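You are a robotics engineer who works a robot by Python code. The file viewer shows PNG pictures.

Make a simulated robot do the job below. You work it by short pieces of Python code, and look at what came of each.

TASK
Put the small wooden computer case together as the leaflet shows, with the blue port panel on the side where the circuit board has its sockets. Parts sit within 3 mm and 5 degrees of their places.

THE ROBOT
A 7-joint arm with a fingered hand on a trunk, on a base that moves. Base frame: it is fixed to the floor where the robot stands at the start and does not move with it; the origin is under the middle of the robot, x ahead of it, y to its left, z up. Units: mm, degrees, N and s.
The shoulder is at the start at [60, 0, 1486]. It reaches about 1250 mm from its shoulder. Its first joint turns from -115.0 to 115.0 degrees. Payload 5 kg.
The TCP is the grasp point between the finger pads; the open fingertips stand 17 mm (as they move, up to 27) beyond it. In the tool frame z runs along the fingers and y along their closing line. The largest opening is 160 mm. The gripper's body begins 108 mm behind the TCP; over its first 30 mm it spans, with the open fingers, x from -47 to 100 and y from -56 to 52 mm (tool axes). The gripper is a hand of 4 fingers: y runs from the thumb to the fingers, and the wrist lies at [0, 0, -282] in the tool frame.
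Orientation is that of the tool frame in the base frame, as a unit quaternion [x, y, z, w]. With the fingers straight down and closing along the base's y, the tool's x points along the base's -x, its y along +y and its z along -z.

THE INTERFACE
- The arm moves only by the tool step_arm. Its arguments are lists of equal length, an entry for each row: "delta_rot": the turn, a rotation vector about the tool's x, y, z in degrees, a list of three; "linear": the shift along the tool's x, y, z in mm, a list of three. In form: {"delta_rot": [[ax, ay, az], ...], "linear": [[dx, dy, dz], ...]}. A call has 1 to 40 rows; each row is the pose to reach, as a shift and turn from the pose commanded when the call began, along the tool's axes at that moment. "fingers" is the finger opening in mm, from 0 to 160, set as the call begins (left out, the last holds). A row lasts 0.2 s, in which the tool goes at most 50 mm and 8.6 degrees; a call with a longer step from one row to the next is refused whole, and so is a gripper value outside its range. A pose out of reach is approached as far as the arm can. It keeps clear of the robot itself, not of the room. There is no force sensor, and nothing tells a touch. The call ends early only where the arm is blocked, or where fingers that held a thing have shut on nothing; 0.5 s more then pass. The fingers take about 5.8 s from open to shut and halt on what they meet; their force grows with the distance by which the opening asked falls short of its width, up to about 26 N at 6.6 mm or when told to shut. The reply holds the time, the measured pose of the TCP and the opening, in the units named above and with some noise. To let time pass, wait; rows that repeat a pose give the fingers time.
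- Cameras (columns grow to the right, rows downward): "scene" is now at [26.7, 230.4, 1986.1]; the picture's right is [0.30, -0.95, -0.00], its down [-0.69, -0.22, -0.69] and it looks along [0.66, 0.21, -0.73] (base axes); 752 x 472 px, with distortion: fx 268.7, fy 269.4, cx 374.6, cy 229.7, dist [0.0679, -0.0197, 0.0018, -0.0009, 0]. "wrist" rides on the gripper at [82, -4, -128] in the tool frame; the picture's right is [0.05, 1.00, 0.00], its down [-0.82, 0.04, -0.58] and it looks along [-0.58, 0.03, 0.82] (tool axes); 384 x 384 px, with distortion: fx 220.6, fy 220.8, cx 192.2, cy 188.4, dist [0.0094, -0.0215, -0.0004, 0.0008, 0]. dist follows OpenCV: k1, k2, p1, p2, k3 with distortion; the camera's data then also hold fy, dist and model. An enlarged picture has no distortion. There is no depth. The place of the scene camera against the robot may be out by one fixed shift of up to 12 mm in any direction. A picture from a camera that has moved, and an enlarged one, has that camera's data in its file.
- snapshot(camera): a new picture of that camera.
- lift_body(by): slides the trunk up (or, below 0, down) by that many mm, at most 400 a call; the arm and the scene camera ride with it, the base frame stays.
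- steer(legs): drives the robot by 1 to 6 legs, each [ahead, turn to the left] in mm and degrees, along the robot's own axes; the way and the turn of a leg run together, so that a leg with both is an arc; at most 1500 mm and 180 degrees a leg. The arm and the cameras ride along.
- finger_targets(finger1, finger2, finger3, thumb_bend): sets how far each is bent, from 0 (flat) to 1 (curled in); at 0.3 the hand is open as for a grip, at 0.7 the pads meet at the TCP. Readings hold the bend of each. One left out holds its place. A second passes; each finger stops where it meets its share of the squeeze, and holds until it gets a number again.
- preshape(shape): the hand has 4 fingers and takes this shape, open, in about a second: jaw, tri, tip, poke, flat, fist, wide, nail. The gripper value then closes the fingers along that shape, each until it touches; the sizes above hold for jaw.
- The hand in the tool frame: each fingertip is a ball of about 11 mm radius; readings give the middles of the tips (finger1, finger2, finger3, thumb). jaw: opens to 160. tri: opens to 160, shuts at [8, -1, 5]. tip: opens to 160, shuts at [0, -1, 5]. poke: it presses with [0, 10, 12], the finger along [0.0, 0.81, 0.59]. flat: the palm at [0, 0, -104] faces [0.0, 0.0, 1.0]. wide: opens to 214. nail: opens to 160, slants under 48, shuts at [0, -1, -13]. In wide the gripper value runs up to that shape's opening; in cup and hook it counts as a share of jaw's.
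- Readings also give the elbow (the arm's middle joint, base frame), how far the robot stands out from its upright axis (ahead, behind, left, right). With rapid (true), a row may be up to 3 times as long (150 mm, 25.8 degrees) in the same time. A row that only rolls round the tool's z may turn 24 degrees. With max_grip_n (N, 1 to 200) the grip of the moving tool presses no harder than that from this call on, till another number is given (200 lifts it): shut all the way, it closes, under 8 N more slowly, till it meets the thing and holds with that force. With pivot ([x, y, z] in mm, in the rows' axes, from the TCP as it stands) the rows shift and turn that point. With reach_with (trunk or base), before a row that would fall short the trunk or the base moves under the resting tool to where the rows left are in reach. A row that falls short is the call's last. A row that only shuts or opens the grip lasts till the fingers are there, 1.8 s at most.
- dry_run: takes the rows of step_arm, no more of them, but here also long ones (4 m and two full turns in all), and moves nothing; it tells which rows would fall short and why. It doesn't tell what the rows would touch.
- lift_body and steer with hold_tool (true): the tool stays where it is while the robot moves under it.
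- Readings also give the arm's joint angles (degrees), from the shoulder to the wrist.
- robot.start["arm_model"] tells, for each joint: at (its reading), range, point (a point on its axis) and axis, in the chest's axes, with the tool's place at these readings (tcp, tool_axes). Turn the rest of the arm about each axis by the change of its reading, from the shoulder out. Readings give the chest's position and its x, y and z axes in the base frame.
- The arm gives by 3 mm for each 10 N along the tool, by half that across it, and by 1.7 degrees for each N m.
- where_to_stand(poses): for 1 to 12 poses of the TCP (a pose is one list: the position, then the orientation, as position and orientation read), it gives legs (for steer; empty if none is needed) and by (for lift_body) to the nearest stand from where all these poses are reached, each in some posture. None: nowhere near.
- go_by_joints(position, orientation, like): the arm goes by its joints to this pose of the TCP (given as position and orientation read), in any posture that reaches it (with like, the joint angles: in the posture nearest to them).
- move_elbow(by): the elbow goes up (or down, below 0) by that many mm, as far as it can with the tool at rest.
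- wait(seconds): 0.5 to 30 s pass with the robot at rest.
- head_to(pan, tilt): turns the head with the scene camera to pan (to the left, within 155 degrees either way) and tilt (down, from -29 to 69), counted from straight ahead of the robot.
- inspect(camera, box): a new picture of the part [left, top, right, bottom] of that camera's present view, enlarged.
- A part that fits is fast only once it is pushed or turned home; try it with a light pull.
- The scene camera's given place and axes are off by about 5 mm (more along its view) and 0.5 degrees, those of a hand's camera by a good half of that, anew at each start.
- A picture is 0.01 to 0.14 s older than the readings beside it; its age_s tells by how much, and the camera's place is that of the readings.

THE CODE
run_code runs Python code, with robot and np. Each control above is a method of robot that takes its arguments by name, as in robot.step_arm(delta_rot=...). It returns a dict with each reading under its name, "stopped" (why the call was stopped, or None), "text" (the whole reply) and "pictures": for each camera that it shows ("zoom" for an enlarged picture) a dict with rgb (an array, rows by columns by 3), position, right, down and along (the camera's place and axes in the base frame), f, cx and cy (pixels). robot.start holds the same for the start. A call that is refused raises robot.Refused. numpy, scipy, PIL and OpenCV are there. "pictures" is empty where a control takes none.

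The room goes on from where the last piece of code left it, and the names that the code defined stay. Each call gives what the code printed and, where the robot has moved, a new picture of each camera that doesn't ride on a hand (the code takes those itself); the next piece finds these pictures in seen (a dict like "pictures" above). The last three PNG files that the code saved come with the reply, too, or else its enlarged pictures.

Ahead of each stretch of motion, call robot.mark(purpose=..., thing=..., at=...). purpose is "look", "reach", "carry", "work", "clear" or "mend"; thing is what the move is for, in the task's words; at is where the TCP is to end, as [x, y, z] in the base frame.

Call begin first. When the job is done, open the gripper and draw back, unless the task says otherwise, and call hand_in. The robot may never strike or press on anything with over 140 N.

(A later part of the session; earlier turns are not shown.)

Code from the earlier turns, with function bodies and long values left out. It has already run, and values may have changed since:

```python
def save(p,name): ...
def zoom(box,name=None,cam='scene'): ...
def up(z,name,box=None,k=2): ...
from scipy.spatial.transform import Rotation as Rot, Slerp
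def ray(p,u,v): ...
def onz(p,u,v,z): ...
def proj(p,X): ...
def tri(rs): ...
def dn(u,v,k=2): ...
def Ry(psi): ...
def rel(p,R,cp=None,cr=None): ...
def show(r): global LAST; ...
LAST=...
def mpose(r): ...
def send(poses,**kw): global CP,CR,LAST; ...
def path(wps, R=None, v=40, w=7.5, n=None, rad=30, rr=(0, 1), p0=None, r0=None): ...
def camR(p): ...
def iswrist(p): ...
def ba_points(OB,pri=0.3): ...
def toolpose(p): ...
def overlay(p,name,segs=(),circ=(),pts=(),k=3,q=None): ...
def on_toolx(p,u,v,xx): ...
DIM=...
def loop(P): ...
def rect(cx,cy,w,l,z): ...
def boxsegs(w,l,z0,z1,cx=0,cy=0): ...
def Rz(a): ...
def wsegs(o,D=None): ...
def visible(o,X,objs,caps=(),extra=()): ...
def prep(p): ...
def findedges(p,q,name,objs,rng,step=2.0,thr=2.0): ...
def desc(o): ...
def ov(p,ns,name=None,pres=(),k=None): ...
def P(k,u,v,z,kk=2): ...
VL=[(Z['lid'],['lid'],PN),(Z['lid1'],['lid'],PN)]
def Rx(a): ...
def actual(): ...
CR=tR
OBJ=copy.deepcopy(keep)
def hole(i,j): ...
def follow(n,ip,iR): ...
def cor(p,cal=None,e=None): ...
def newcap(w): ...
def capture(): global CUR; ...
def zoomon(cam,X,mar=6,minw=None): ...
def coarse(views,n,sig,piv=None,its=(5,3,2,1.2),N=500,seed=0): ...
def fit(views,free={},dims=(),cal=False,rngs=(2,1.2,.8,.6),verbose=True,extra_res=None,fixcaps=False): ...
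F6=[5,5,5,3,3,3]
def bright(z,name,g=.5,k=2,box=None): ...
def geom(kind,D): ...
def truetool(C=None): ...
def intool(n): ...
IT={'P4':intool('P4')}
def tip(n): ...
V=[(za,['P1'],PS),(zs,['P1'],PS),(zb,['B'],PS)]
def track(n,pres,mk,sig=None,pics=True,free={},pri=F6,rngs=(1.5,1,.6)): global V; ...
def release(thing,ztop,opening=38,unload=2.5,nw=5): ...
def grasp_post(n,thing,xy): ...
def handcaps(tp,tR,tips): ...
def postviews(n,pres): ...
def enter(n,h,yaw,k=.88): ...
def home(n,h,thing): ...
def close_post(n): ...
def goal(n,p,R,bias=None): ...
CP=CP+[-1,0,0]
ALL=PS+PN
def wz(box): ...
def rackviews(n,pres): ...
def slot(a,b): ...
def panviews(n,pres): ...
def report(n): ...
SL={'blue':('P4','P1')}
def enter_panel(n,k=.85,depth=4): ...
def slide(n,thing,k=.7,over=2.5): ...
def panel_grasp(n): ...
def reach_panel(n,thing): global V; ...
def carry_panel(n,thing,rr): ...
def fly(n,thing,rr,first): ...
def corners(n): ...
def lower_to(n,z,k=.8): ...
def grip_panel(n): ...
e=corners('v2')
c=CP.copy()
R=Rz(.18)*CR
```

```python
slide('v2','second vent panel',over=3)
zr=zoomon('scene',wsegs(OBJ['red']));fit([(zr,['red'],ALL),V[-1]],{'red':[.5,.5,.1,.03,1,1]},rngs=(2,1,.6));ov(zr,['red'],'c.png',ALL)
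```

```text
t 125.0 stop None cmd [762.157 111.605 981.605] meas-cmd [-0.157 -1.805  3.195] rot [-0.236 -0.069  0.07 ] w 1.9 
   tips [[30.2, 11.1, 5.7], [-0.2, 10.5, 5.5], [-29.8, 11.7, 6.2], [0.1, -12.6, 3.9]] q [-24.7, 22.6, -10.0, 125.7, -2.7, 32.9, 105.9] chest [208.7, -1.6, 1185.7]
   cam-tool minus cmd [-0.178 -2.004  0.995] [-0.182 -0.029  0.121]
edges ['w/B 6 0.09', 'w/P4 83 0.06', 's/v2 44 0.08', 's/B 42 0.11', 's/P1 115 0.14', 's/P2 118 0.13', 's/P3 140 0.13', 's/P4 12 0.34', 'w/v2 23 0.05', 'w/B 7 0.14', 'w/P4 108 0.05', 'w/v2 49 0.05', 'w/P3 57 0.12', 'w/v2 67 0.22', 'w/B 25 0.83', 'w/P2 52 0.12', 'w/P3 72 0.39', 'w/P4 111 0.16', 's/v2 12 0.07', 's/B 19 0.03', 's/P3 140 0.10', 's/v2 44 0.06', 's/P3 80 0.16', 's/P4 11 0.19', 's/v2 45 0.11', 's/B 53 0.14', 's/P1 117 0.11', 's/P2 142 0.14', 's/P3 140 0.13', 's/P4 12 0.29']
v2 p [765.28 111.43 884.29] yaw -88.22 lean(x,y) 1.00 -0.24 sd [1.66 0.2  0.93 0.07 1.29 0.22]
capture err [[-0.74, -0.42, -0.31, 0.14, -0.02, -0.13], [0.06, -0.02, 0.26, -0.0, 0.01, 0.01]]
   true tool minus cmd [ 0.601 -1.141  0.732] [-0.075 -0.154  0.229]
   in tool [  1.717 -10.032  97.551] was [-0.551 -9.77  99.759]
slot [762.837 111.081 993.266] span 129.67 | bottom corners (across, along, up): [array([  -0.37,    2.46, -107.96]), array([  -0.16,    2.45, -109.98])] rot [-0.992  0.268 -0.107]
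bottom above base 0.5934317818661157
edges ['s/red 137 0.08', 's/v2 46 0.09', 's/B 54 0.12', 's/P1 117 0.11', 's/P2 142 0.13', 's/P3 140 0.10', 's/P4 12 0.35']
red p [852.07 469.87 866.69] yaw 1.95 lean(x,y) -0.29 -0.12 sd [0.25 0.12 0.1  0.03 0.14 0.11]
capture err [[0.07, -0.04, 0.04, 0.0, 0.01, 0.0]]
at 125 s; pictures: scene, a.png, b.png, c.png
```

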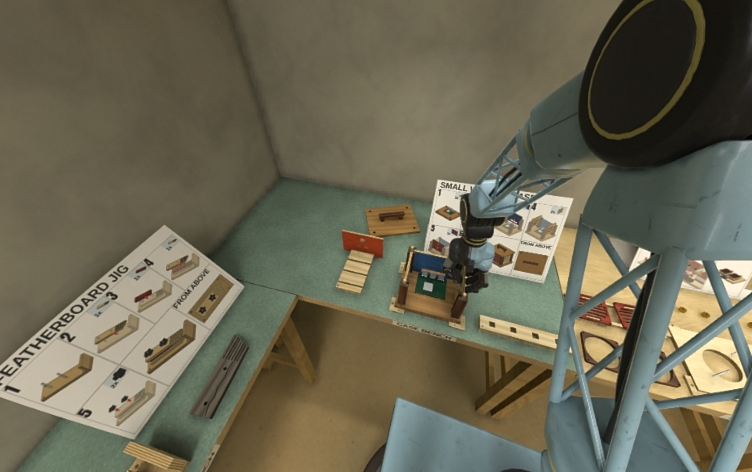

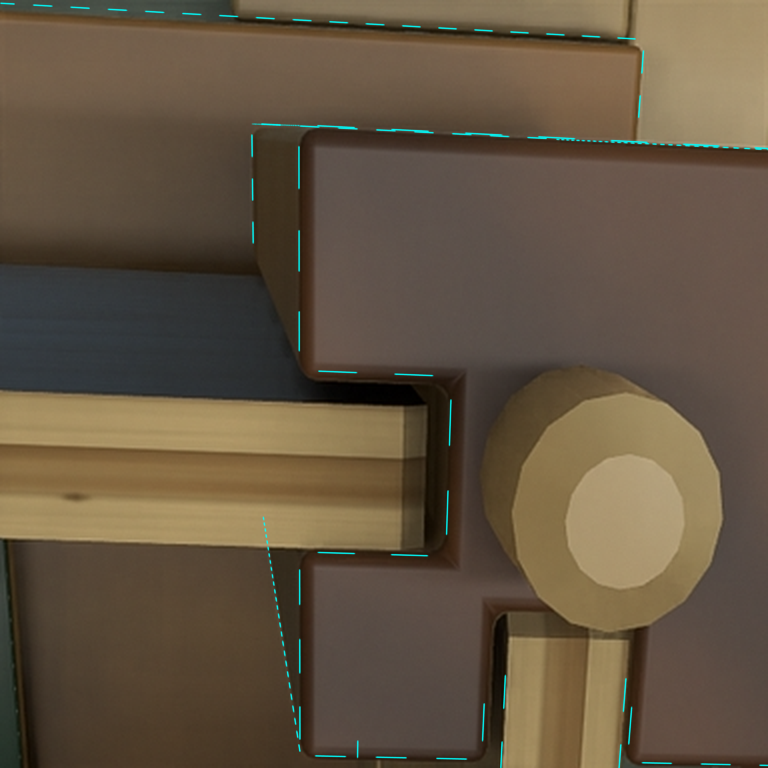

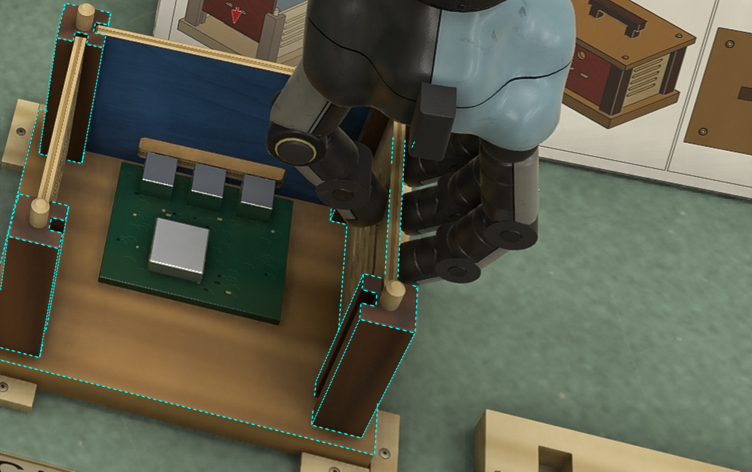

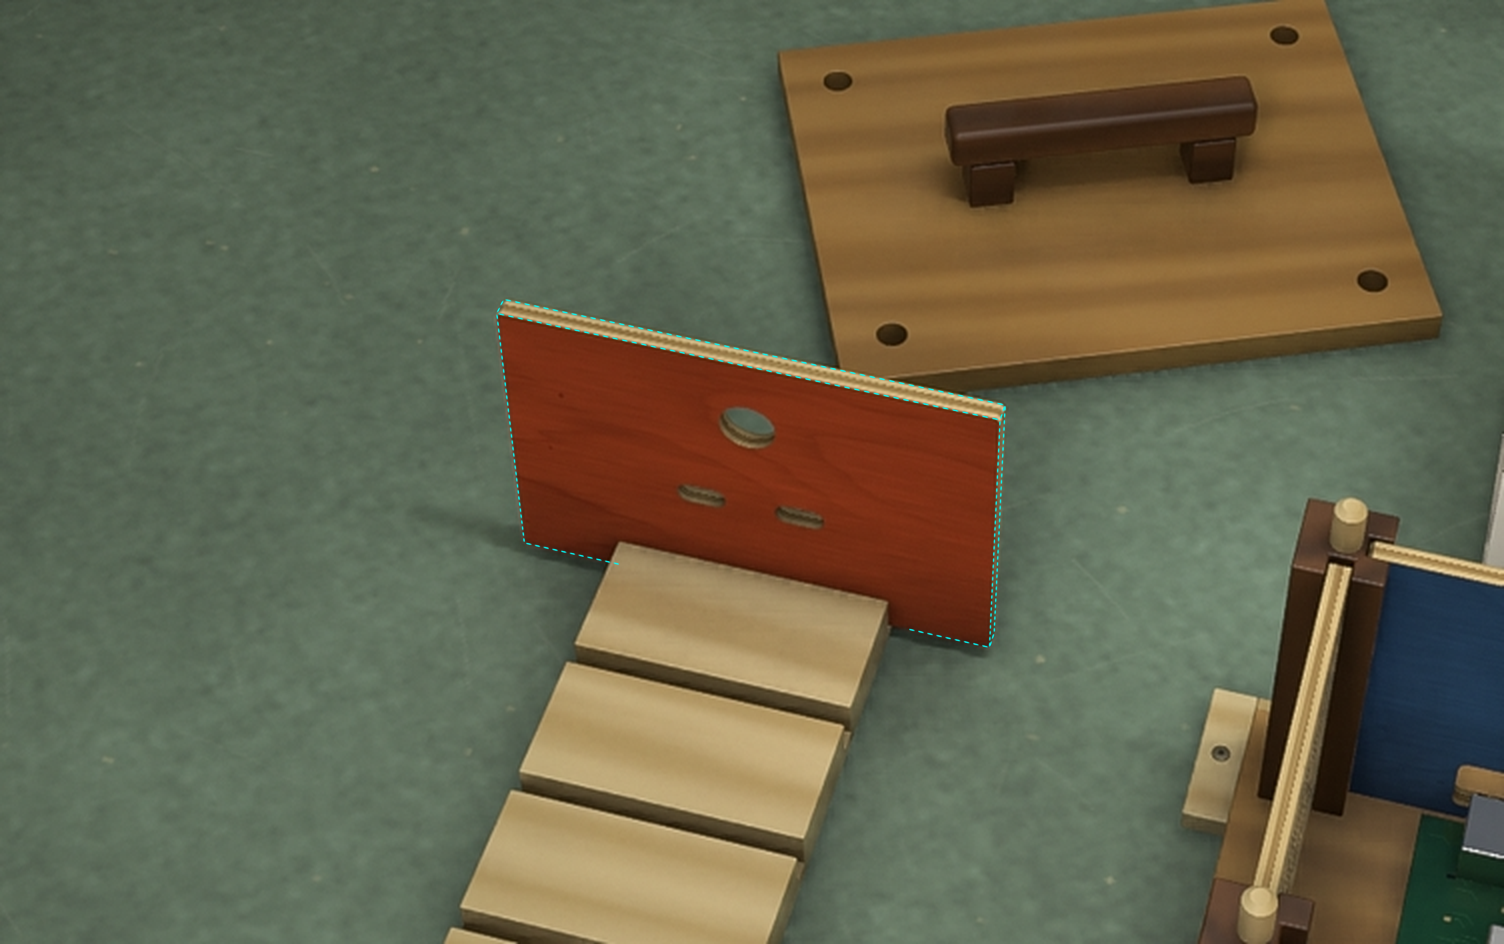

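```python
OBJ['v2']['p']=slot(*SL['v2'])[0]-[0,0,109.8];OBJ['v2']['R']=slot(*SL['v2'])[1]
o,d=ray(cor(zr),*dn(745,407));Ri=OBJ['red']['R'].inv();o=Ri.apply(o-OBJ['red']['p']);d=Ri.apply(d);hz=o+d*(-3-o[0])/d[0];print('hole top',hz)
def panel_grasp(n):
    o=OBJ[n];xx=o['R'].apply([1,0,0]);yaw=np.degrees(np.arctan2(xx[1],xx[0]))
    Rg=Ry(yaw-90)*Rx(-5.1);return o['p']+o['R'].apply([0,0,97.5])-Rg.apply([0,-.2,5.5]),Rg
release('second vent panel',1042,opening=17,unload=1,nw=4)
if hz[2]<93: reach_panel('red','red front panel')
```

```text
hole top [-3.     0.305 90.8  ]
t 128.2 stop None cmd [ 762.157  111.605 1042.   ] meas-cmd [-0.357 -1.105  0.2  ] rot [-0.236 -0.069  0.07 ] w 17.2 
   tips [[30.2, 19.0, 7.4], [0.0, 19.1, 5.3], [-30.0, 19.8, 6.2], [0.2, -21.1, 3.7]] q [-24.2, 16.8, -9.3, 124.1, -4.1, 40.2, 106.7] chest [209.1, -1.4, 1185.1]
t 132.6 stop None cmd [851.479 469.95  969.681] meas-cmd [ 0.021 -0.05  -1.581] rot [-0.249  0.233 -0.095] w 17.2 
   tips [[30.2, 19.0, 7.4], [0.0, 19.1, 5.3], [-30.0, 19.8, 6.2], [0.2, -21.1, 3.7]] q [-31.0, 42.2, 13.8, 91.3, -17.6, 44.9, 50.9] chest [208.5, -0.1, 1185.3]
   cam-tool minus cmd [ 0.487 -2.149 -0.663] [-0.189  0.223 -0.112]
edges ['s/P1 117 0.15', 's/P2 142 0.16', 's/P3 140 0.09', 's/P4 87 0.13', 's/B 54 0.13', 's/P1 117 0.10', 's/B 17 0.15', 's/P2 142 0.10', 's/B 46 0.18', 's/P3 140 0.09', 's/B 21 0.10', 's/P4 85 0.11']
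P1 p [822.36 283.68 883.75] yaw -178.02 lean(x,y) -0.07 0.03 sd [0.18 0.12 0.1  0.04 0.05 0.34]
P2 p [691.9  279.2  883.84] yaw -88.34 lean(x,y) -0.03 0.01 sd [0.14 0.1  0.1  0.04 0.04 0.21]
P3 p [698.01 108.88 883.77] yaw 1.33 lean(x,y) 0.01 0.01 sd [0.13 0.1  0.1  0.04 0.04 0.2 ]
P4 p [827.94 113.1  883.85] yaw 91.86 lean(x,y) -0.01 0.04 sd [0.19 0.14 0.1  0.05 0.05 0.41]
capture err [[0.08, -0.05, 0.1, 0.0, 0.0, -0.0]]
edges ['w/red 39 0.16', 's/red 122 0.12', 's/B 14 0.20', 'w/red 52 0.20', 'w/P1 67 0.24', 'w/B 22 0.14']
capture err [[0.02, -2.05, -1.34, 0.21, 0.12, 0.01], [0.09, -0.08, -0.03, 0.01, 0.01, 0.0]]
   true tool minus cmd [ 0.616  0.794 -1.054] [ 0.027  0.138 -0.03 ]
panel at pinch level [-1.066 -1.107  6.369]
at 133 s; pictures: scene, a.png, b.png
```

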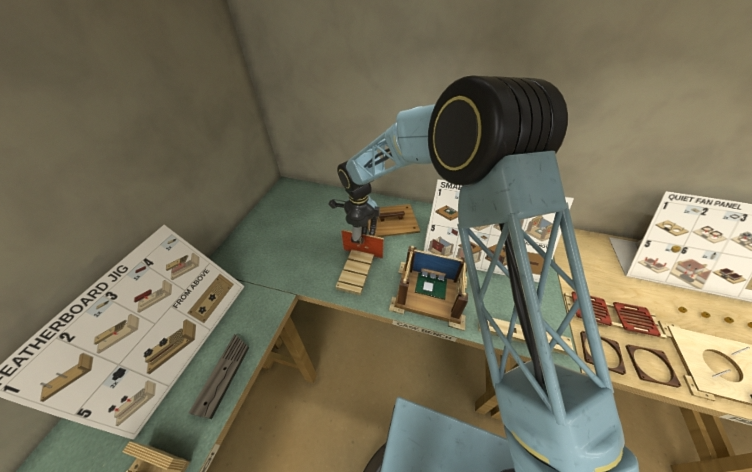

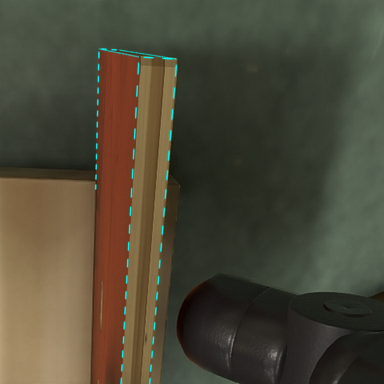

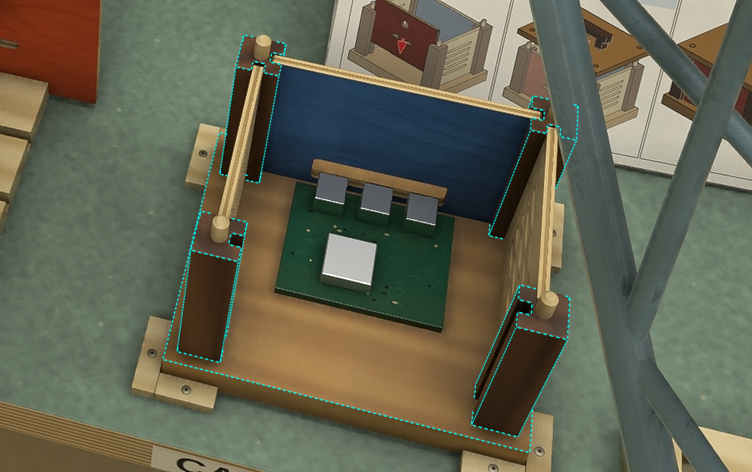

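```python
if grip_panel('red'): fly('red','red front panel',(.24,.92),(4,12,24))
```

```text
t 134.2 stop None cmd [851.479 469.95  969.681] meas-cmd [ 0.121 -0.05  -1.481] rot [-0.087  0.236 -0.088] w 0.3 
   tips [[30.1, 9.7, 7.7], [0.4, 9.3, 6.2], [-29.7, 10.2, 5.8], [0.0, -13.7, 4.6]] q [-30.9, 42.2, 13.8, 91.3, -17.6, 44.8, 51.0] chest [208.5, -0.1, 1185.3]
   cam-tool minus cmd [ 0.553 -2.057 -0.505] [-0.088  0.217 -0.215]
edges ['w/red 35 0.06', 's/red 122 0.11', 's/B 14 0.19', 'w/red 41 0.05', 'w/P1 67 0.22', 'w/B 20 0.14']
red p [851.79 469.44 866.61] yaw 2.30 lean(x,y) -0.64 0.04 sd [0.25 0.22 0.44 0.09 0.11 0.08]
capture err [[-0.17, -2.04, -0.79, 0.19, 0.12, -0.02], [0.11, 0.02, -0.0, -0.0, 0.01, 0.0]]
   true tool minus cmd [ 0.552  0.489 -1.306] [ 0.098  0.146 -0.115]
   in tool [ -1.174  -9.068 101.36 ] was [ -0.931  -8.876 101.553]
pinch [-0.907 -1.869  6.133]
16
t 138.0 stop None cmd [ 696.311  195.595 1114.025] meas-cmd [-1.011 -2.195 -0.725] rot [ 0.109 -0.216 -0.061] w 0.5 
   tips [[29.4, 8.8, 6.6], [0.4, 9.3, 6.2], [-29.7, 10.2, 5.8], [0.0, -13.7, 4.6]] q [-11.6, 4.9, 14.9, 128.7, -4.2, 42.6, 27.7] chest [208.7, -0.3, 1186.0]
   cam-tool minus cmd [-2.004 -4.575 -0.966] [ 0.059 -0.158 -0.248]
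edges ['w/red 17 0.10', 'w/B 13 0.18', 'w/P2 31 0.06', 's/red 140 0.09', 's/B 45 0.19', 's/P1 89 0.12', 's/P2 135 0.13', 's/P3 120 0.10', 's/P4 42 0.11', 'w/red 40 0.11', 'w/B 23 0.22', 'w/P1 4 0.09', 'w/P2 25 0.22', 'w/P3 22 0.31', 'w/red 46 0.09', 'w/B 5 0.24', 'w/P3 21 0.20', 'w/red 90 0.21', 'w/B 38 1.22', 'w/P1 93 1.26', 'w/P2 54 0.57', 'w/P3 22 0.74', 's/red 45 0.11', 's/B 6 0.02', 's/P3 114 0.09', 's/red 88 0.07', 's/B 24 0.25', 's/P1 24 0.11', 's/P2 113 0.15', 's/red 141 0.10', 's/B 53 0.17', 's/P1 88 0.13', 's/P2 135 0.11', 's/P3 132 0.10', 's/P4 42 0.13']
red p [ 692.34  193.78 1013.6 ] yaw 2.48 lean(x,y) 0.28 0.11 sd [0.11 0.06 0.19 0.05 0.05 0.05]
capture err [[0.27, 0.6, -0.96, 0.26, 0.05, -0.04], [0.18, -0.04, 0.15, 0.0, 0.01, 0.0]]
   true tool minus cmd [-1.717 -3.898 -0.182] [ 0.315 -0.154 -0.163]
   in tool [  1.315 -10.039  99.778] was [ -1.174  -9.068 101.36 ]
slot [694.935 194.066 993.266] span 170.43 | bottom corners (across, along, up): [array([-2.06, -0.19, 20.46]), array([-3.16, -0.19, 20.2 ])] rot [-0.096  0.288  0.402]
at 138 s; pictures: scene, a.png, b.png, c.png
```

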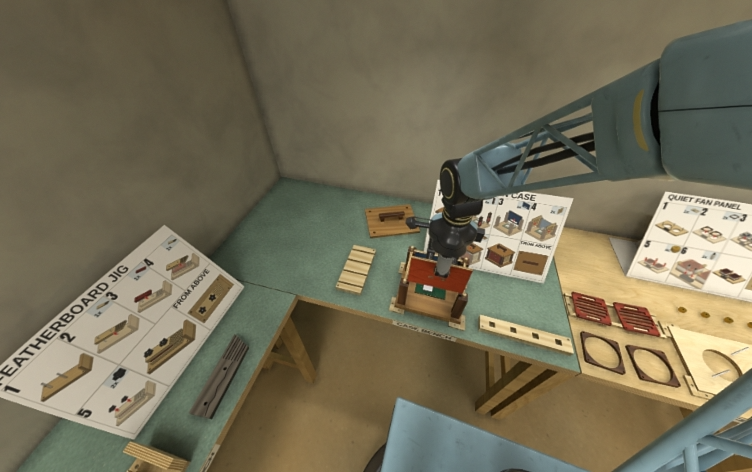

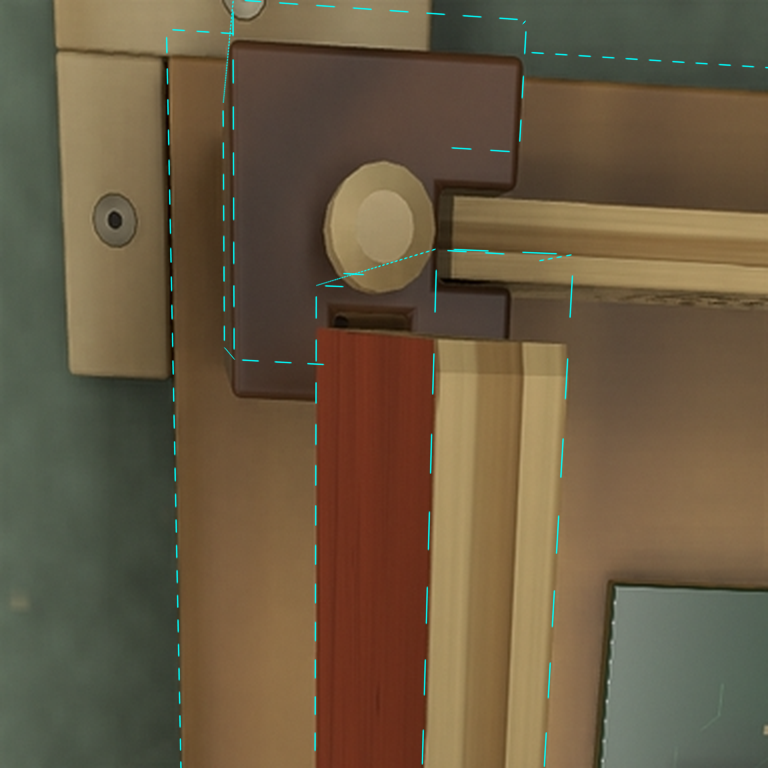

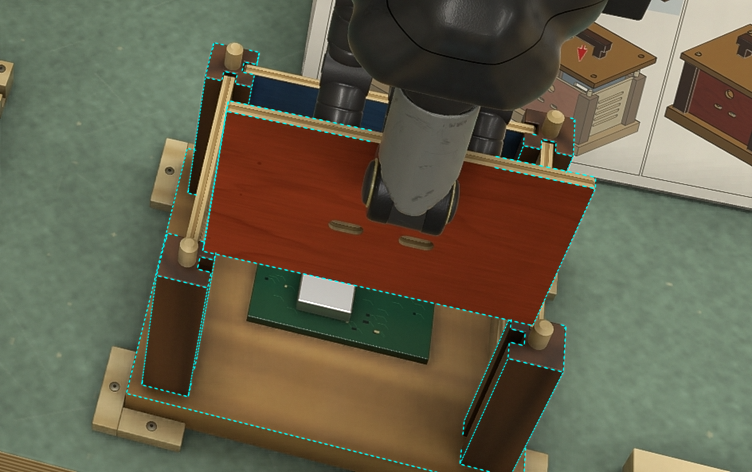

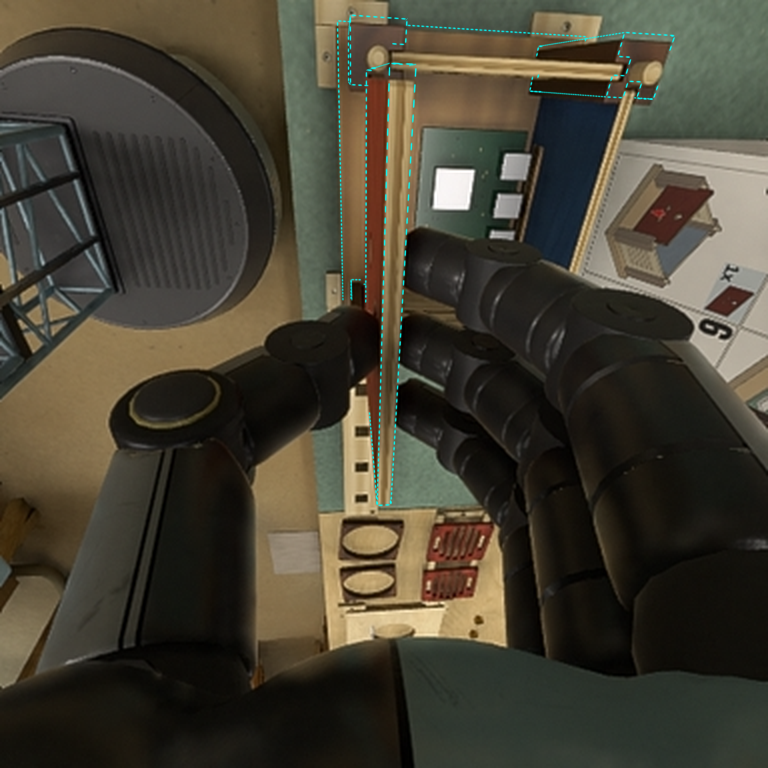

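```python
def count(V):
    return sum(len(findedges(p,cor(p),n,{m:OBJ[m] for m in set(ns)|set(pr)},.4)) for p,ns,pr in V if iswrist(p) for n in ns)
def anchor(st):
    cap=CUR['wrist']['cap'];M=camR(CUR['wrist']);best=None;sw=[v for v in st if iswrist(v[0])]
    for e0 in (np.r_[0,-1.2,-.8,.12,0,-.07],np.r_[M.T@(CUR['cp']-CUR['tp']),.12,0,-.07]):
        cap['e']=e0.copy();fit(sw,{},rngs=(3,1.5,.8),verbose=False);k=count(sw)
        if best is None or k>best[0]: best=(k,cap['e'].copy())
    cap['e']=best[1]
def track(n,pres,mk,sig=None,pics=True,free={},pri=F6,rngs=(1.5,1,.6)):
    global V
    ip,iR=IT[n];capture()
    OBJ[n]['p']=(CUR['tp']+CP)/2+CUR['tR'].apply(ip);OBJ[n]['R']=CUR['tR']*iR
    V=mk(n,pres)
    anchor([(p,[m for m in ns if m!=n],list(pr)+[n]) for p,ns,pr in V])
    tp,tR=truetool();OBJ[n]['p']=tp+tR.apply(ip);OBJ[n]['R']=tR*iR
    if sig is not None: coarse(V,n,sig)
    fit(V,{n:pri,**free},rngs=rngs)
    IT[n]=intool(n);print('   in tool',IT[n][0],'was',ip)
    ov(V[0][0],V[0][1],'a.png',pres,k=2 if pics else 1)
    if pics: ov(V[1][0],V[1][1],'b.png',pres,k=2 if pics==2 else 1)
IT['red']=(np.array([-1.2,-10,100.5]),IT['red'][1])
track('red',ALL,panviews,rngs=(2,1.2,.8,.5));report('red')
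```

```text
cam-tool minus cmd [-2.004 -4.575 -0.966] [ 0.059 -0.158 -0.248]
edges ['w/red 22 0.10', 'w/B 14 0.19', 'w/P2 58 0.10', 's/red 140 0.08', 's/B 45 0.18', 's/P1 89 0.12', 's/P2 135 0.12', 's/P3 122 0.10', 's/P4 42 0.11', 'w/red 45 0.04', 'w/B 24 0.17', 'w/P1 7 0.12', 'w/P2 41 0.25', 'w/P3 20 0.25', 'w/red 48 0.06', 'w/B 7 0.18', 'w/P3 27 0.27', 'w/red 94 0.17', 'w/B 48 0.55', 'w/P1 115 0.27', 'w/P2 58 0.59', 'w/P3 27 0.68', 's/red 46 0.09', 's/B 6 0.01', 's/P3 112 0.07', 's/red 86 0.09', 's/B 24 0.18', 's/P1 22 0.08', 's/P2 117 0.08', 's/red 141 0.09', 's/B 53 0.17', 's/P1 88 0.12', 's/P2 135 0.13', 's/P3 132 0.09', 's/P4 42 0.16']
red p [ 692.37  193.77 1013.57] yaw 2.48 lean(x,y) 0.26 0.07 sd [0.1  0.06 0.18 0.05 0.04 0.04]
capture err [[0.32, -2.29, -2.86, 0.1, 0.04, 0.0], [0.27, 0.01, 0.2, 0.01, 0.01, 0.0]]
   true tool minus cmd [-1.925 -0.826 -0.06 ] [ 0.155 -0.184 -0.218]
   in tool [-1.49  -9.926 99.921] was [ -1.2 -10.  100.5]
slot [694.935 194.066 993.266] span 170.43 | bottom corners (across, along, up): [array([-2.02, -0.2 , 20.38]), array([-3.12, -0.2 , 20.22])] rot [-0.059  0.266  0.4  ]
at 138 s; pictures: a.png, b.png
```

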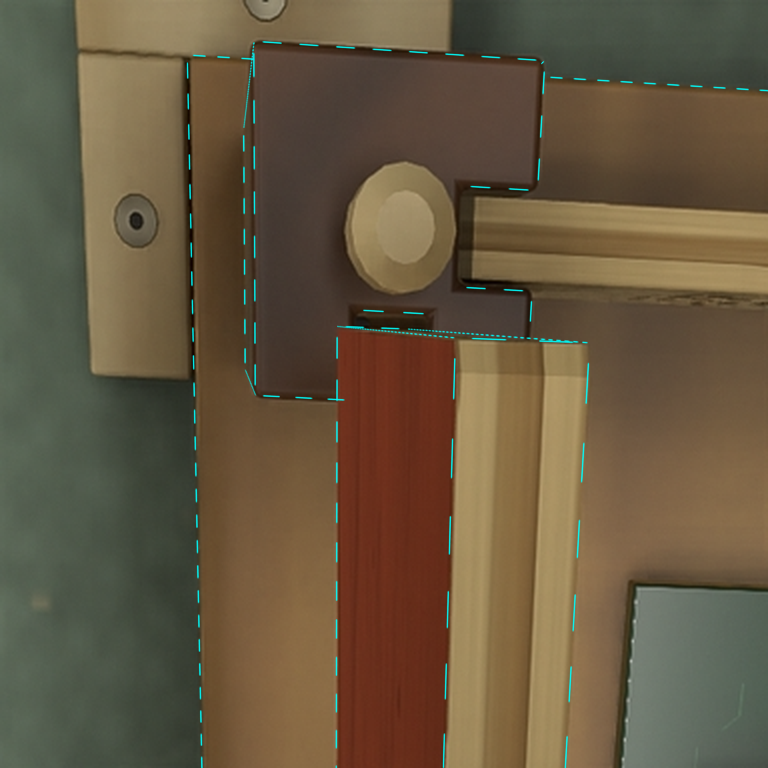

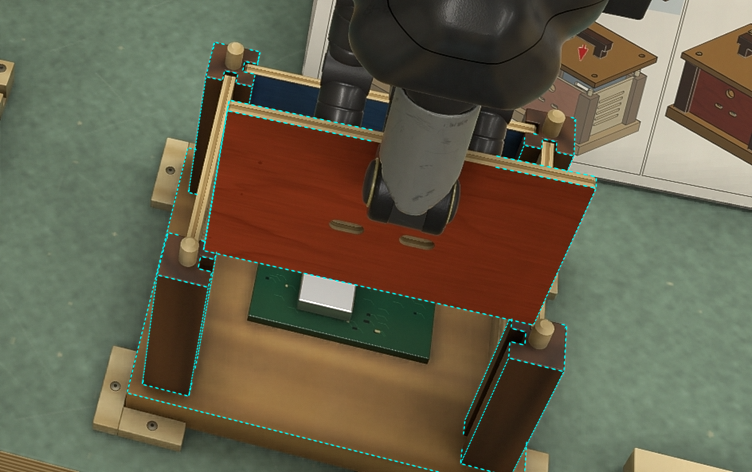

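```python
lower_to('red',2.8,k=.65)
e=corners('red')
if np.abs(e[:,0]).max()<1.5 and np.abs(e[:,1]).max()<2 and e[:,2].max()<4.5: enter_panel('red',k=.7)
```

```text
t 139.1 stop None cmd [ 697.683  195.69  1096.538] meas-cmd [ 0.617 -0.29  -0.438] rot [-0.013  0.198  0.035] w 0.5 
   tips [[29.4, 8.8, 6.6], [0.4, 9.3, 6.2], [-29.7, 10.2, 5.8], [0.0, -13.7, 4.6]] q [-11.9, 6.7, 14.9, 129.2, -5.2, 40.4, 28.6] chest [208.8, -0.3, 1186.0]
   cam-tool minus cmd [ 0.008 -1.342 -0.959] [-0.075  0.037  0.108]
edges ['w/red 22 0.07', 'w/B 15 0.27', 'w/P2 58 0.08', 's/red 140 0.08', 's/B 47 0.26', 's/P1 93 0.10', 's/P2 127 0.13', 's/P3 125 0.08', 's/P4 39 0.10', 'w/red 45 0.06', 'w/B 25 0.14', 'w/P2 41 0.13', 'w/P3 12 0.19', 'w/red 48 0.07', 'w/B 7 0.12', 'w/P3 14 0.10', 'w/red 94 0.15', 'w/B 46 0.52', 'w/P1 113 0.26', 'w/P2 57 0.68', 'w/P3 14 0.40', 's/red 49 0.11', 's/B 10 0.02', 's/P3 118 0.10', 's/red 89 0.08', 's/B 27 0.21', 's/P1 20 0.08', 's/P2 127 0.08', 's/red 140 0.10', 's/B 53 0.23', 's/P1 93 0.13', 's/P2 127 0.14', 's/P3 125 0.09', 's/P4 39 0.11']
red p [695.28 194.97 995.94] yaw 2.47 lean(x,y) 0.31 0.11 sd [0.1  0.06 0.18 0.05 0.04 0.04]
capture err [[-0.06, -0.6, -1.76, 0.11, -0.03, 0.09], [0.2, 0.0, 0.29, 0.01, 0.0, 0.0]]
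   true tool minus cmd [-0.322  0.387 -0.041] [0.044 0.015 0.026]
   in tool [ -1.484  -9.956 100.074] was [-1.49  -9.926 99.921]
slot [694.935 194.066 993.266] span 170.43 | bottom corners (across, along, up): [array([0.91, 0.89, 2.81]), array([-0.15,  0.89,  2.55])] rot [-0.098  0.311  0.388]
t 140.3 stop None cmd [ 697.065  194.912 1089.868] meas-cmd [ 1.235  0.488 -0.268] rot [-0.073  0.09  -0.018] w 0.6 
   tips [[30.2, 7.7, 6.6], [0.4, 9.3, 6.2], [-30.3, 10.9, 5.5], [0.0, -13.7, 4.6]] q [-12.0, 7.1, 14.8, 129.8, -5.6, 39.3, 29.2] chest [208.9, -0.3, 1186.0]
   cam-tool minus cmd [-0.107 -1.67   0.885] [-0.104  0.093 -0.035]
edges ['w/red 22 0.09', 'w/B 10 0.09', 'w/P2 58 0.12', 's/red 134 0.10', 's/B 49 0.16', 's/P1 93 0.11', 's/P2 126 0.13', 's/P3 122 0.25', 's/P4 29 0.14', 'w/red 45 0.10', 'w/B 24 0.29', 'w/P2 40 0.07', 'w/P3 8 0.09', 'w/red 48 0.07', 'w/B 7 0.05', 'w/P3 14 0.12', 'w/red 94 0.20', 'w/B 46 0.42', 'w/P1 114 0.19', 'w/P2 58 0.46', 'w/P3 14 0.04', 's/red 48 0.16', 's/B 13 0.08', 's/P3 110 0.14', 's/red 88 0.10', 's/B 28 0.26', 's/P1 19 0.14', 's/P2 126 0.17', 's/red 135 0.10', 's/B 53 0.28', 's/P1 94 0.12', 's/P2 126 0.17', 's/P3 123 0.23', 's/P4 29 0.09']
red p [695.13 194.33 989.46] yaw 2.84 lean(x,y) 0.48 0.25 sd [0.1  0.06 0.18 0.05 0.04 0.04]
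capture err [[0.51, -1.72, -0.99, 0.18, 0.07, 0.13], [0.14, -0.04, 0.13, 0.01, 0.0, 0.02]]
   true tool minus cmd [0.458 0.75  0.497] [ 0.09  -0.025 -0.091]
   in tool [ -1.926 -10.742 100.355] was [ -1.484  -9.956 100.074]
slot [694.935 194.066 993.266] span 170.43 | bottom corners (across, along, up): [array([ 1.24,  0.27, -3.5 ]), array([-0.83,  0.25, -4.13])] rot [-0.233  0.495  0.757]
at 140 s; pictures: scene, a.png, b.png
```

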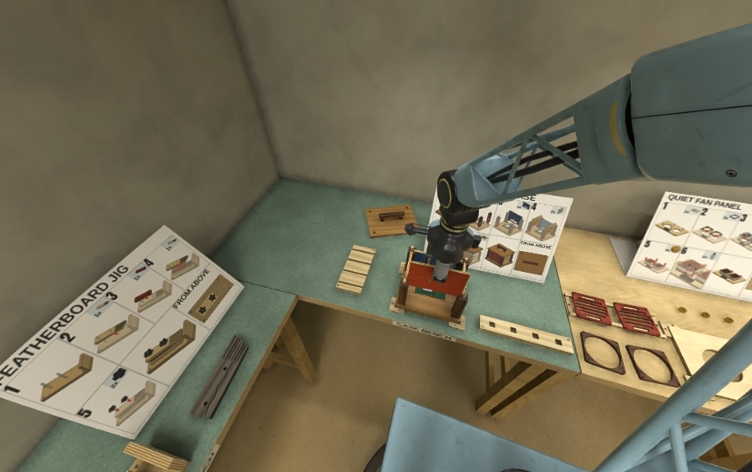

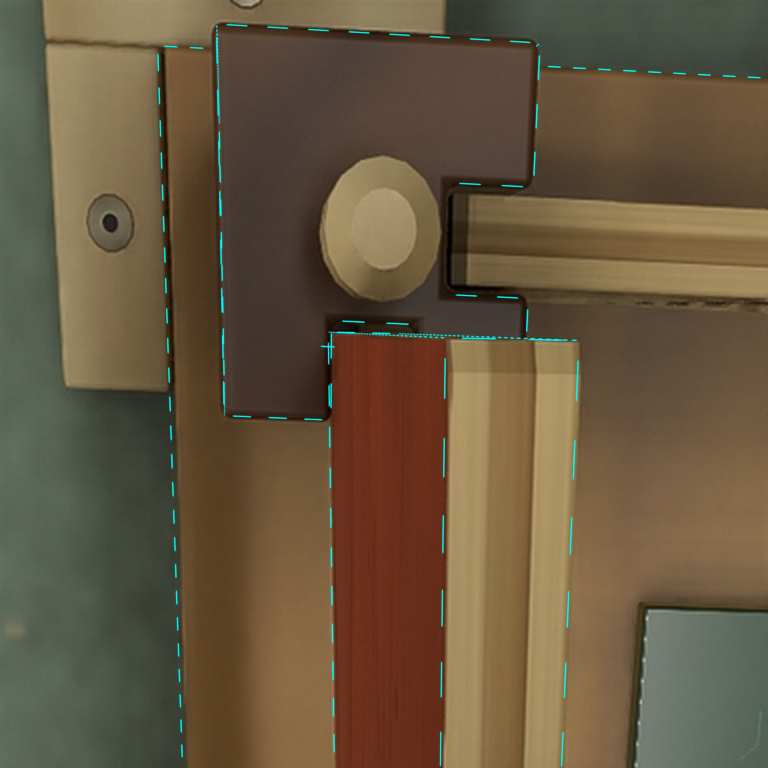

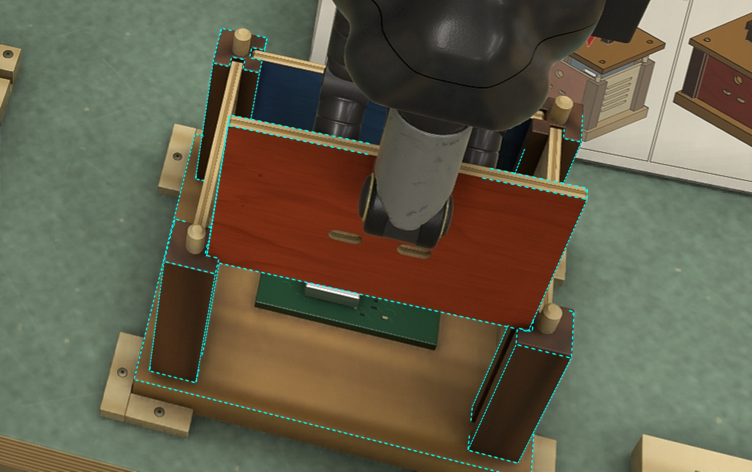

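```python
fit(V,{'red':F6,'P3':[.5,.5,.2,1,1,2],'P2':[.5,.5,.2,1,1,2]},rngs=(1.5,1,.6));report('red')
for nm,m in(('a.png','P3'),('b.png','P2')):
    bright(zoomon('scene',[OBJ[m]['p']+[0,0,110]],minw=20),nm,g=.55,k=1)
```

```text
edges ['w/red 22 0.10', 'w/B 14 0.38', 'w/P2 59 0.10', 's/red 133 0.10', 's/B 49 0.12', 's/P1 93 0.12', 's/P2 126 0.16', 's/P3 123 0.09', 's/P4 29 0.08', 'w/red 45 0.06', 'w/B 24 0.18', 'w/P2 41 0.13', 'w/P3 8 0.26', 'w/red 48 0.06', 'w/B 7 0.17', 'w/P3 14 0.24', 'w/red 94 0.22', 'w/B 47 0.48', 'w/P1 114 0.21', 'w/P2 59 0.54', 'w/P3 14 0.17', 's/red 47 0.09', 's/B 13 0.01', 's/P3 123 0.09', 's/red 88 0.08', 's/B 28 0.24', 's/P1 19 0.12', 's/P2 126 0.11', 's/red 133 0.12', 's/B 53 0.24', 's/P1 94 0.13', 's/P2 126 0.17', 's/P3 123 0.12', 's/P4 29 0.12']
red p [694.85 194.37 989.98] yaw 2.88 lean(x,y) 0.44 0.26 sd [0.13 0.07 0.22 0.05 0.05 0.05]
P3 p [698.1  108.87 883.98] yaw 1.31 lean(x,y) 0.46 0.03 sd [0.13 0.08 0.18 0.05 0.07 0.17]
P2 p [691.67 279.06 883.85] yaw -87.98 lean(x,y) -0.16 0.20 sd [0.12 0.08 0.16 0.05 0.06 0.16]
capture err [[-0.01, -1.62, -1.31, 0.16, 0.14, 0.11], [0.11, -0.05, 0.22, 0.01, 0.0, 0.0]]
slot [695.177 194.183 993.374] span 170.68 | bottom corners (across, along, up): [array([ 0.14,  0.21, -3.07]), array([-0.77,  0.2 , -3.72])] rot [-0.239  0.452  0.331]
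at 140 s; pictures: a.png, b.png
```

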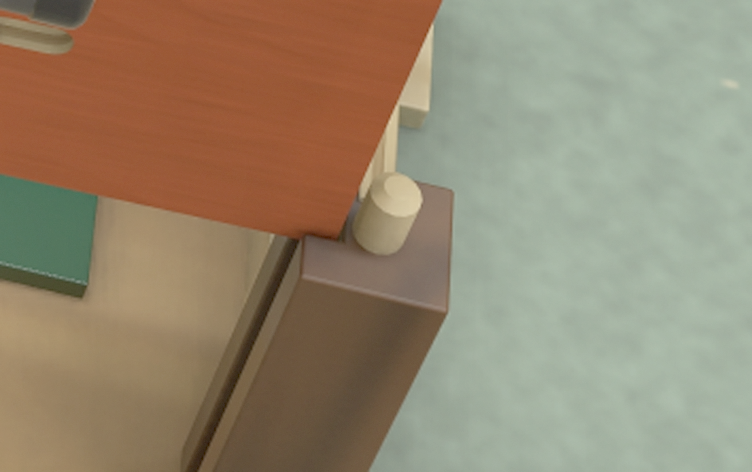

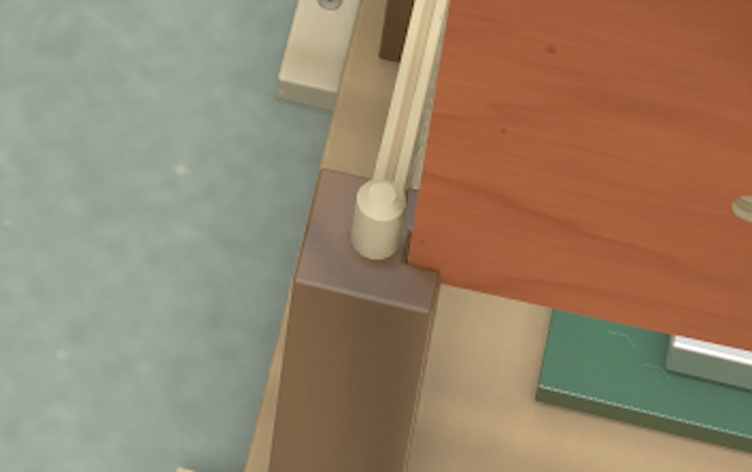

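```python
OBJ['P3'].update(p=np.array([698.05,108.88,883.8]),R=Rz(1.33));OBJ['P2'].update(p=np.array([691.85,279.2,883.8]),R=Rz(-88.2))
c0,Rs,L=slot(*SL['red']);z0=OBJ['red']['p'][2]-c0[2];gp,gR=goal('red',c0+[0,0,z0],Rs);k=.8
gp=CP+(gp-CP)*k;gR=Rot.from_rotvec((gR*CR.inv()).as_rotvec()*k)*CR
robot.mark(purpose='work',thing='red front panel',at=list(map(float,gp-[0,0,106])))
send([(gp-[0,0,z],gR) for z in(1.5,5,10,16)])
track('red',ALL,panviews,rngs=(2,1.2,.8,.5));report('red')
```

```text
t 141.4 stop None cmd [ 696.531  194.266 1073.881] meas-cmd [ 0.269 -0.166  0.119] rot [-0.094  0.123  0.143] w 0.6 
   tips [[30.2, 7.7, 6.6], [0.4, 9.3, 6.2], [-30.3, 10.9, 5.5], [0.0, -13.7, 4.6]] q [-12.3, 8.2, 14.5, 131.0, -6.6, 36.5, 30.8] chest [208.7, -0.3, 1186.0]
   cam-tool minus cmd [-0.765 -1.939 -0.495] [-0.175 -0.009  0.177]
edges ['w/red 20 0.07', 'w/B 12 0.05', 'w/P2 49 0.09', 's/red 125 0.09', 's/B 53 0.20', 's/P1 99 0.14', 's/P2 122 0.15', 's/P3 118 0.20', 's/P4 15 0.14', 'w/red 43 0.04', 'w/B 19 0.11', 'w/P2 38 0.08', 'w/red 49 0.06', 'w/B 3 0.22', 'w/P3 6 0.50', 'w/red 93 0.21', 'w/B 40 0.55', 'w/P1 113 0.17', 'w/P2 58 0.62', 'w/P3 6 0.24', 's/red 46 0.12', 's/B 18 0.17', 's/P3 113 0.12', 's/red 81 0.09', 's/B 33 0.23', 's/P1 16 0.14', 's/P2 122 0.14', 's/red 125 0.10', 's/B 53 0.23', 's/P1 99 0.14', 's/P2 122 0.14', 's/P3 118 0.21', 's/P4 15 0.04']
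red p [695.04 193.99 973.38] yaw 2.52 lean(x,y) -0.12 0.12 sd [0.1  0.07 0.18 0.06 0.04 0.05]
capture err [[0.93, -1.16, -2.44, 0.16, -0.04, 0.09], [0.15, 0.01, 0.24, 0.01, 0.0, 0.01]]
   true tool minus cmd [-0.203  0.806  0.677] [-0.011 -0.019  0.092]
   in tool [ -1.89  -10.269 100.649] was [ -1.926 -10.742 100.355]
slot [694.95  194.04  993.261] span 170.43 | bottom corners (across, along, up): [array([  0.68,  -0.05, -19.71]), array([ -0.52,  -0.06, -20.05])] rot [-0.122 -0.12   0.438]
at 141 s; pictures: scene, a.png, b.png
```

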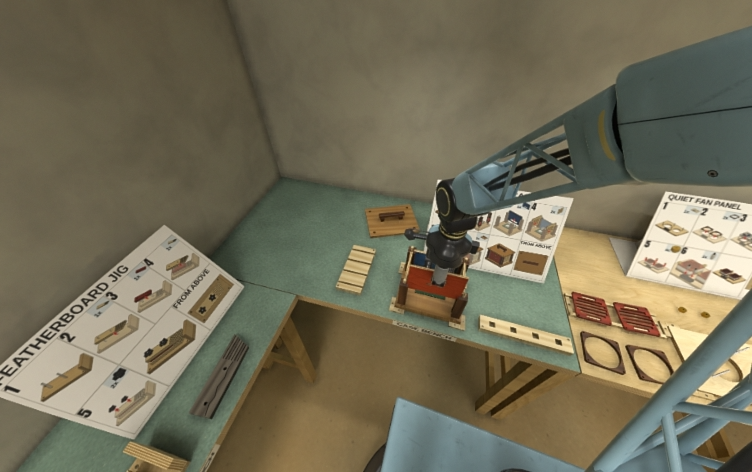

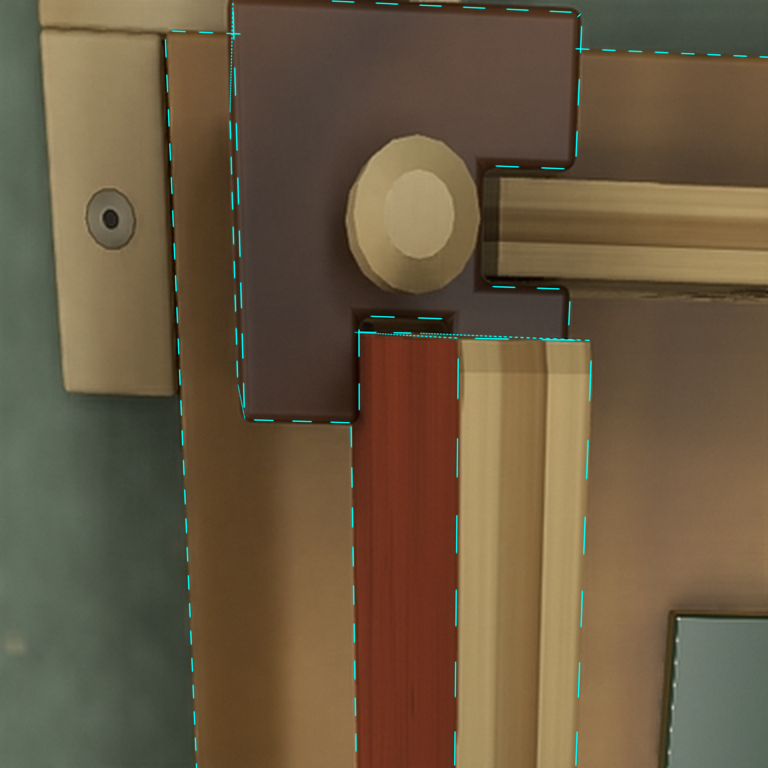

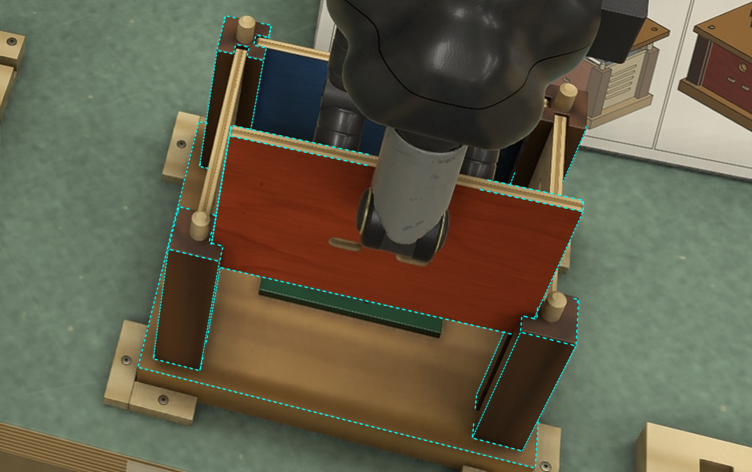

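```python
slide('red','red front panel',k=.9,over=3)
zl=zoomon('scene',wsegs(OBJ['lid']),mar=3)
DIM.update(lL=210.,lW=170.)
fit([(zl,['lid'],[]),V[-1]]+[(p,ns,[]) for p,ns,_ in VL],{'lid':[2,2,2,.02,.02,1]},rngs=(2,1,.6));ov(zl,['lid'],'c.png')
```

```text
t 144.1 stop None cmd [696.639 194.139 981.198] meas-cmd [ 0.061 -0.439  2.402] rot [-0.171 -0.147 -0.111] w 0.7 
   tips [[30.2, 7.7, 6.6], [0.4, 9.3, 6.2], [-30.3, 10.9, 5.5], [0.0, -13.7, 4.6]] q [-15.7, 17.7, 11.3, 134.3, -12.9, 24.2, 37.5] chest [208.4, -0.4, 1186.2]
   cam-tool minus cmd [ 0.758 -0.364  3.124] [-0.138 -0.269 -0.066]
edges ['w/red 16 0.09', 'w/B 6 0.02', 'w/P2 38 0.21', 's/red 62 0.09', 's/B 54 0.15', 's/P1 40 0.17', 's/P2 118 0.18', 's/P3 116 0.14', 'w/red 39 0.05', 'w/B 13 0.05', 'w/P2 39 0.18', 'w/red 48 0.08', 'w/B 2 0.04', 'w/P3 34 0.18', 'w/red 88 0.25', 'w/B 20 0.43', 'w/P1 40 0.35', 'w/P2 50 0.31', 'w/P3 84 0.29', 's/red 33 0.07', 's/B 20 0.05', 's/P3 115 0.15', 's/red 42 0.06', 's/B 32 0.19', 's/P2 118 0.13', 's/red 62 0.11', 's/B 54 0.35', 's/P1 105 0.18', 's/P2 118 0.12', 's/P3 116 0.16']
red p [695.54 193.92 883.37] yaw 2.16 lean(x,y) -0.08 -0.09 sd [0.09 0.25 0.16 0.13 0.04 0.06]
capture err [[-0.57, -0.85, -0.22, -0.05, 0.05, -0.23], [-0.0, 0.01, 0.22, 0.01, 0.01, 0.01]]
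   true tool minus cmd [0.285 0.327 2.839] [-0.209 -0.184  0.146]
   in tool [ -1.192 -10.402 100.132] was [ -1.89  -10.269 100.649]
slot [694.95  194.04  993.261] span 170.43 | bottom corners (across, along, up): [array([   0.69,   -0.14, -110.01]), array([   0.48,   -0.14, -109.77])] rot [ 0.089 -0.085  0.074]
bottom above base -0.32910583073316957
edges ['s/lid 162 0.08', 's/red 62 0.06', 's/B 54 0.28', 's/P1 108 0.14', 's/P2 118 0.11', 's/P3 116 0.14', 's/lid 161 0.06', 's/lid 158 0.10']
lid p [1061.57  412.43  873.57] yaw 26.35 lean(x,y) -0.02 0.02 sd [0.33 0.13 0.34 0.02 0.02 0.03]
capture err [[0.04, -0.07, 0.13, 0.0, 0.01, 0.0], [-0.05, -0.05, 0.0, 0.0, -0.01, -0.0], [0.03, -0.05, -0.02, 0.0, 0.0, -0.0]]
at 144 s; pictures: scene, a.png, b.png, c.png
```

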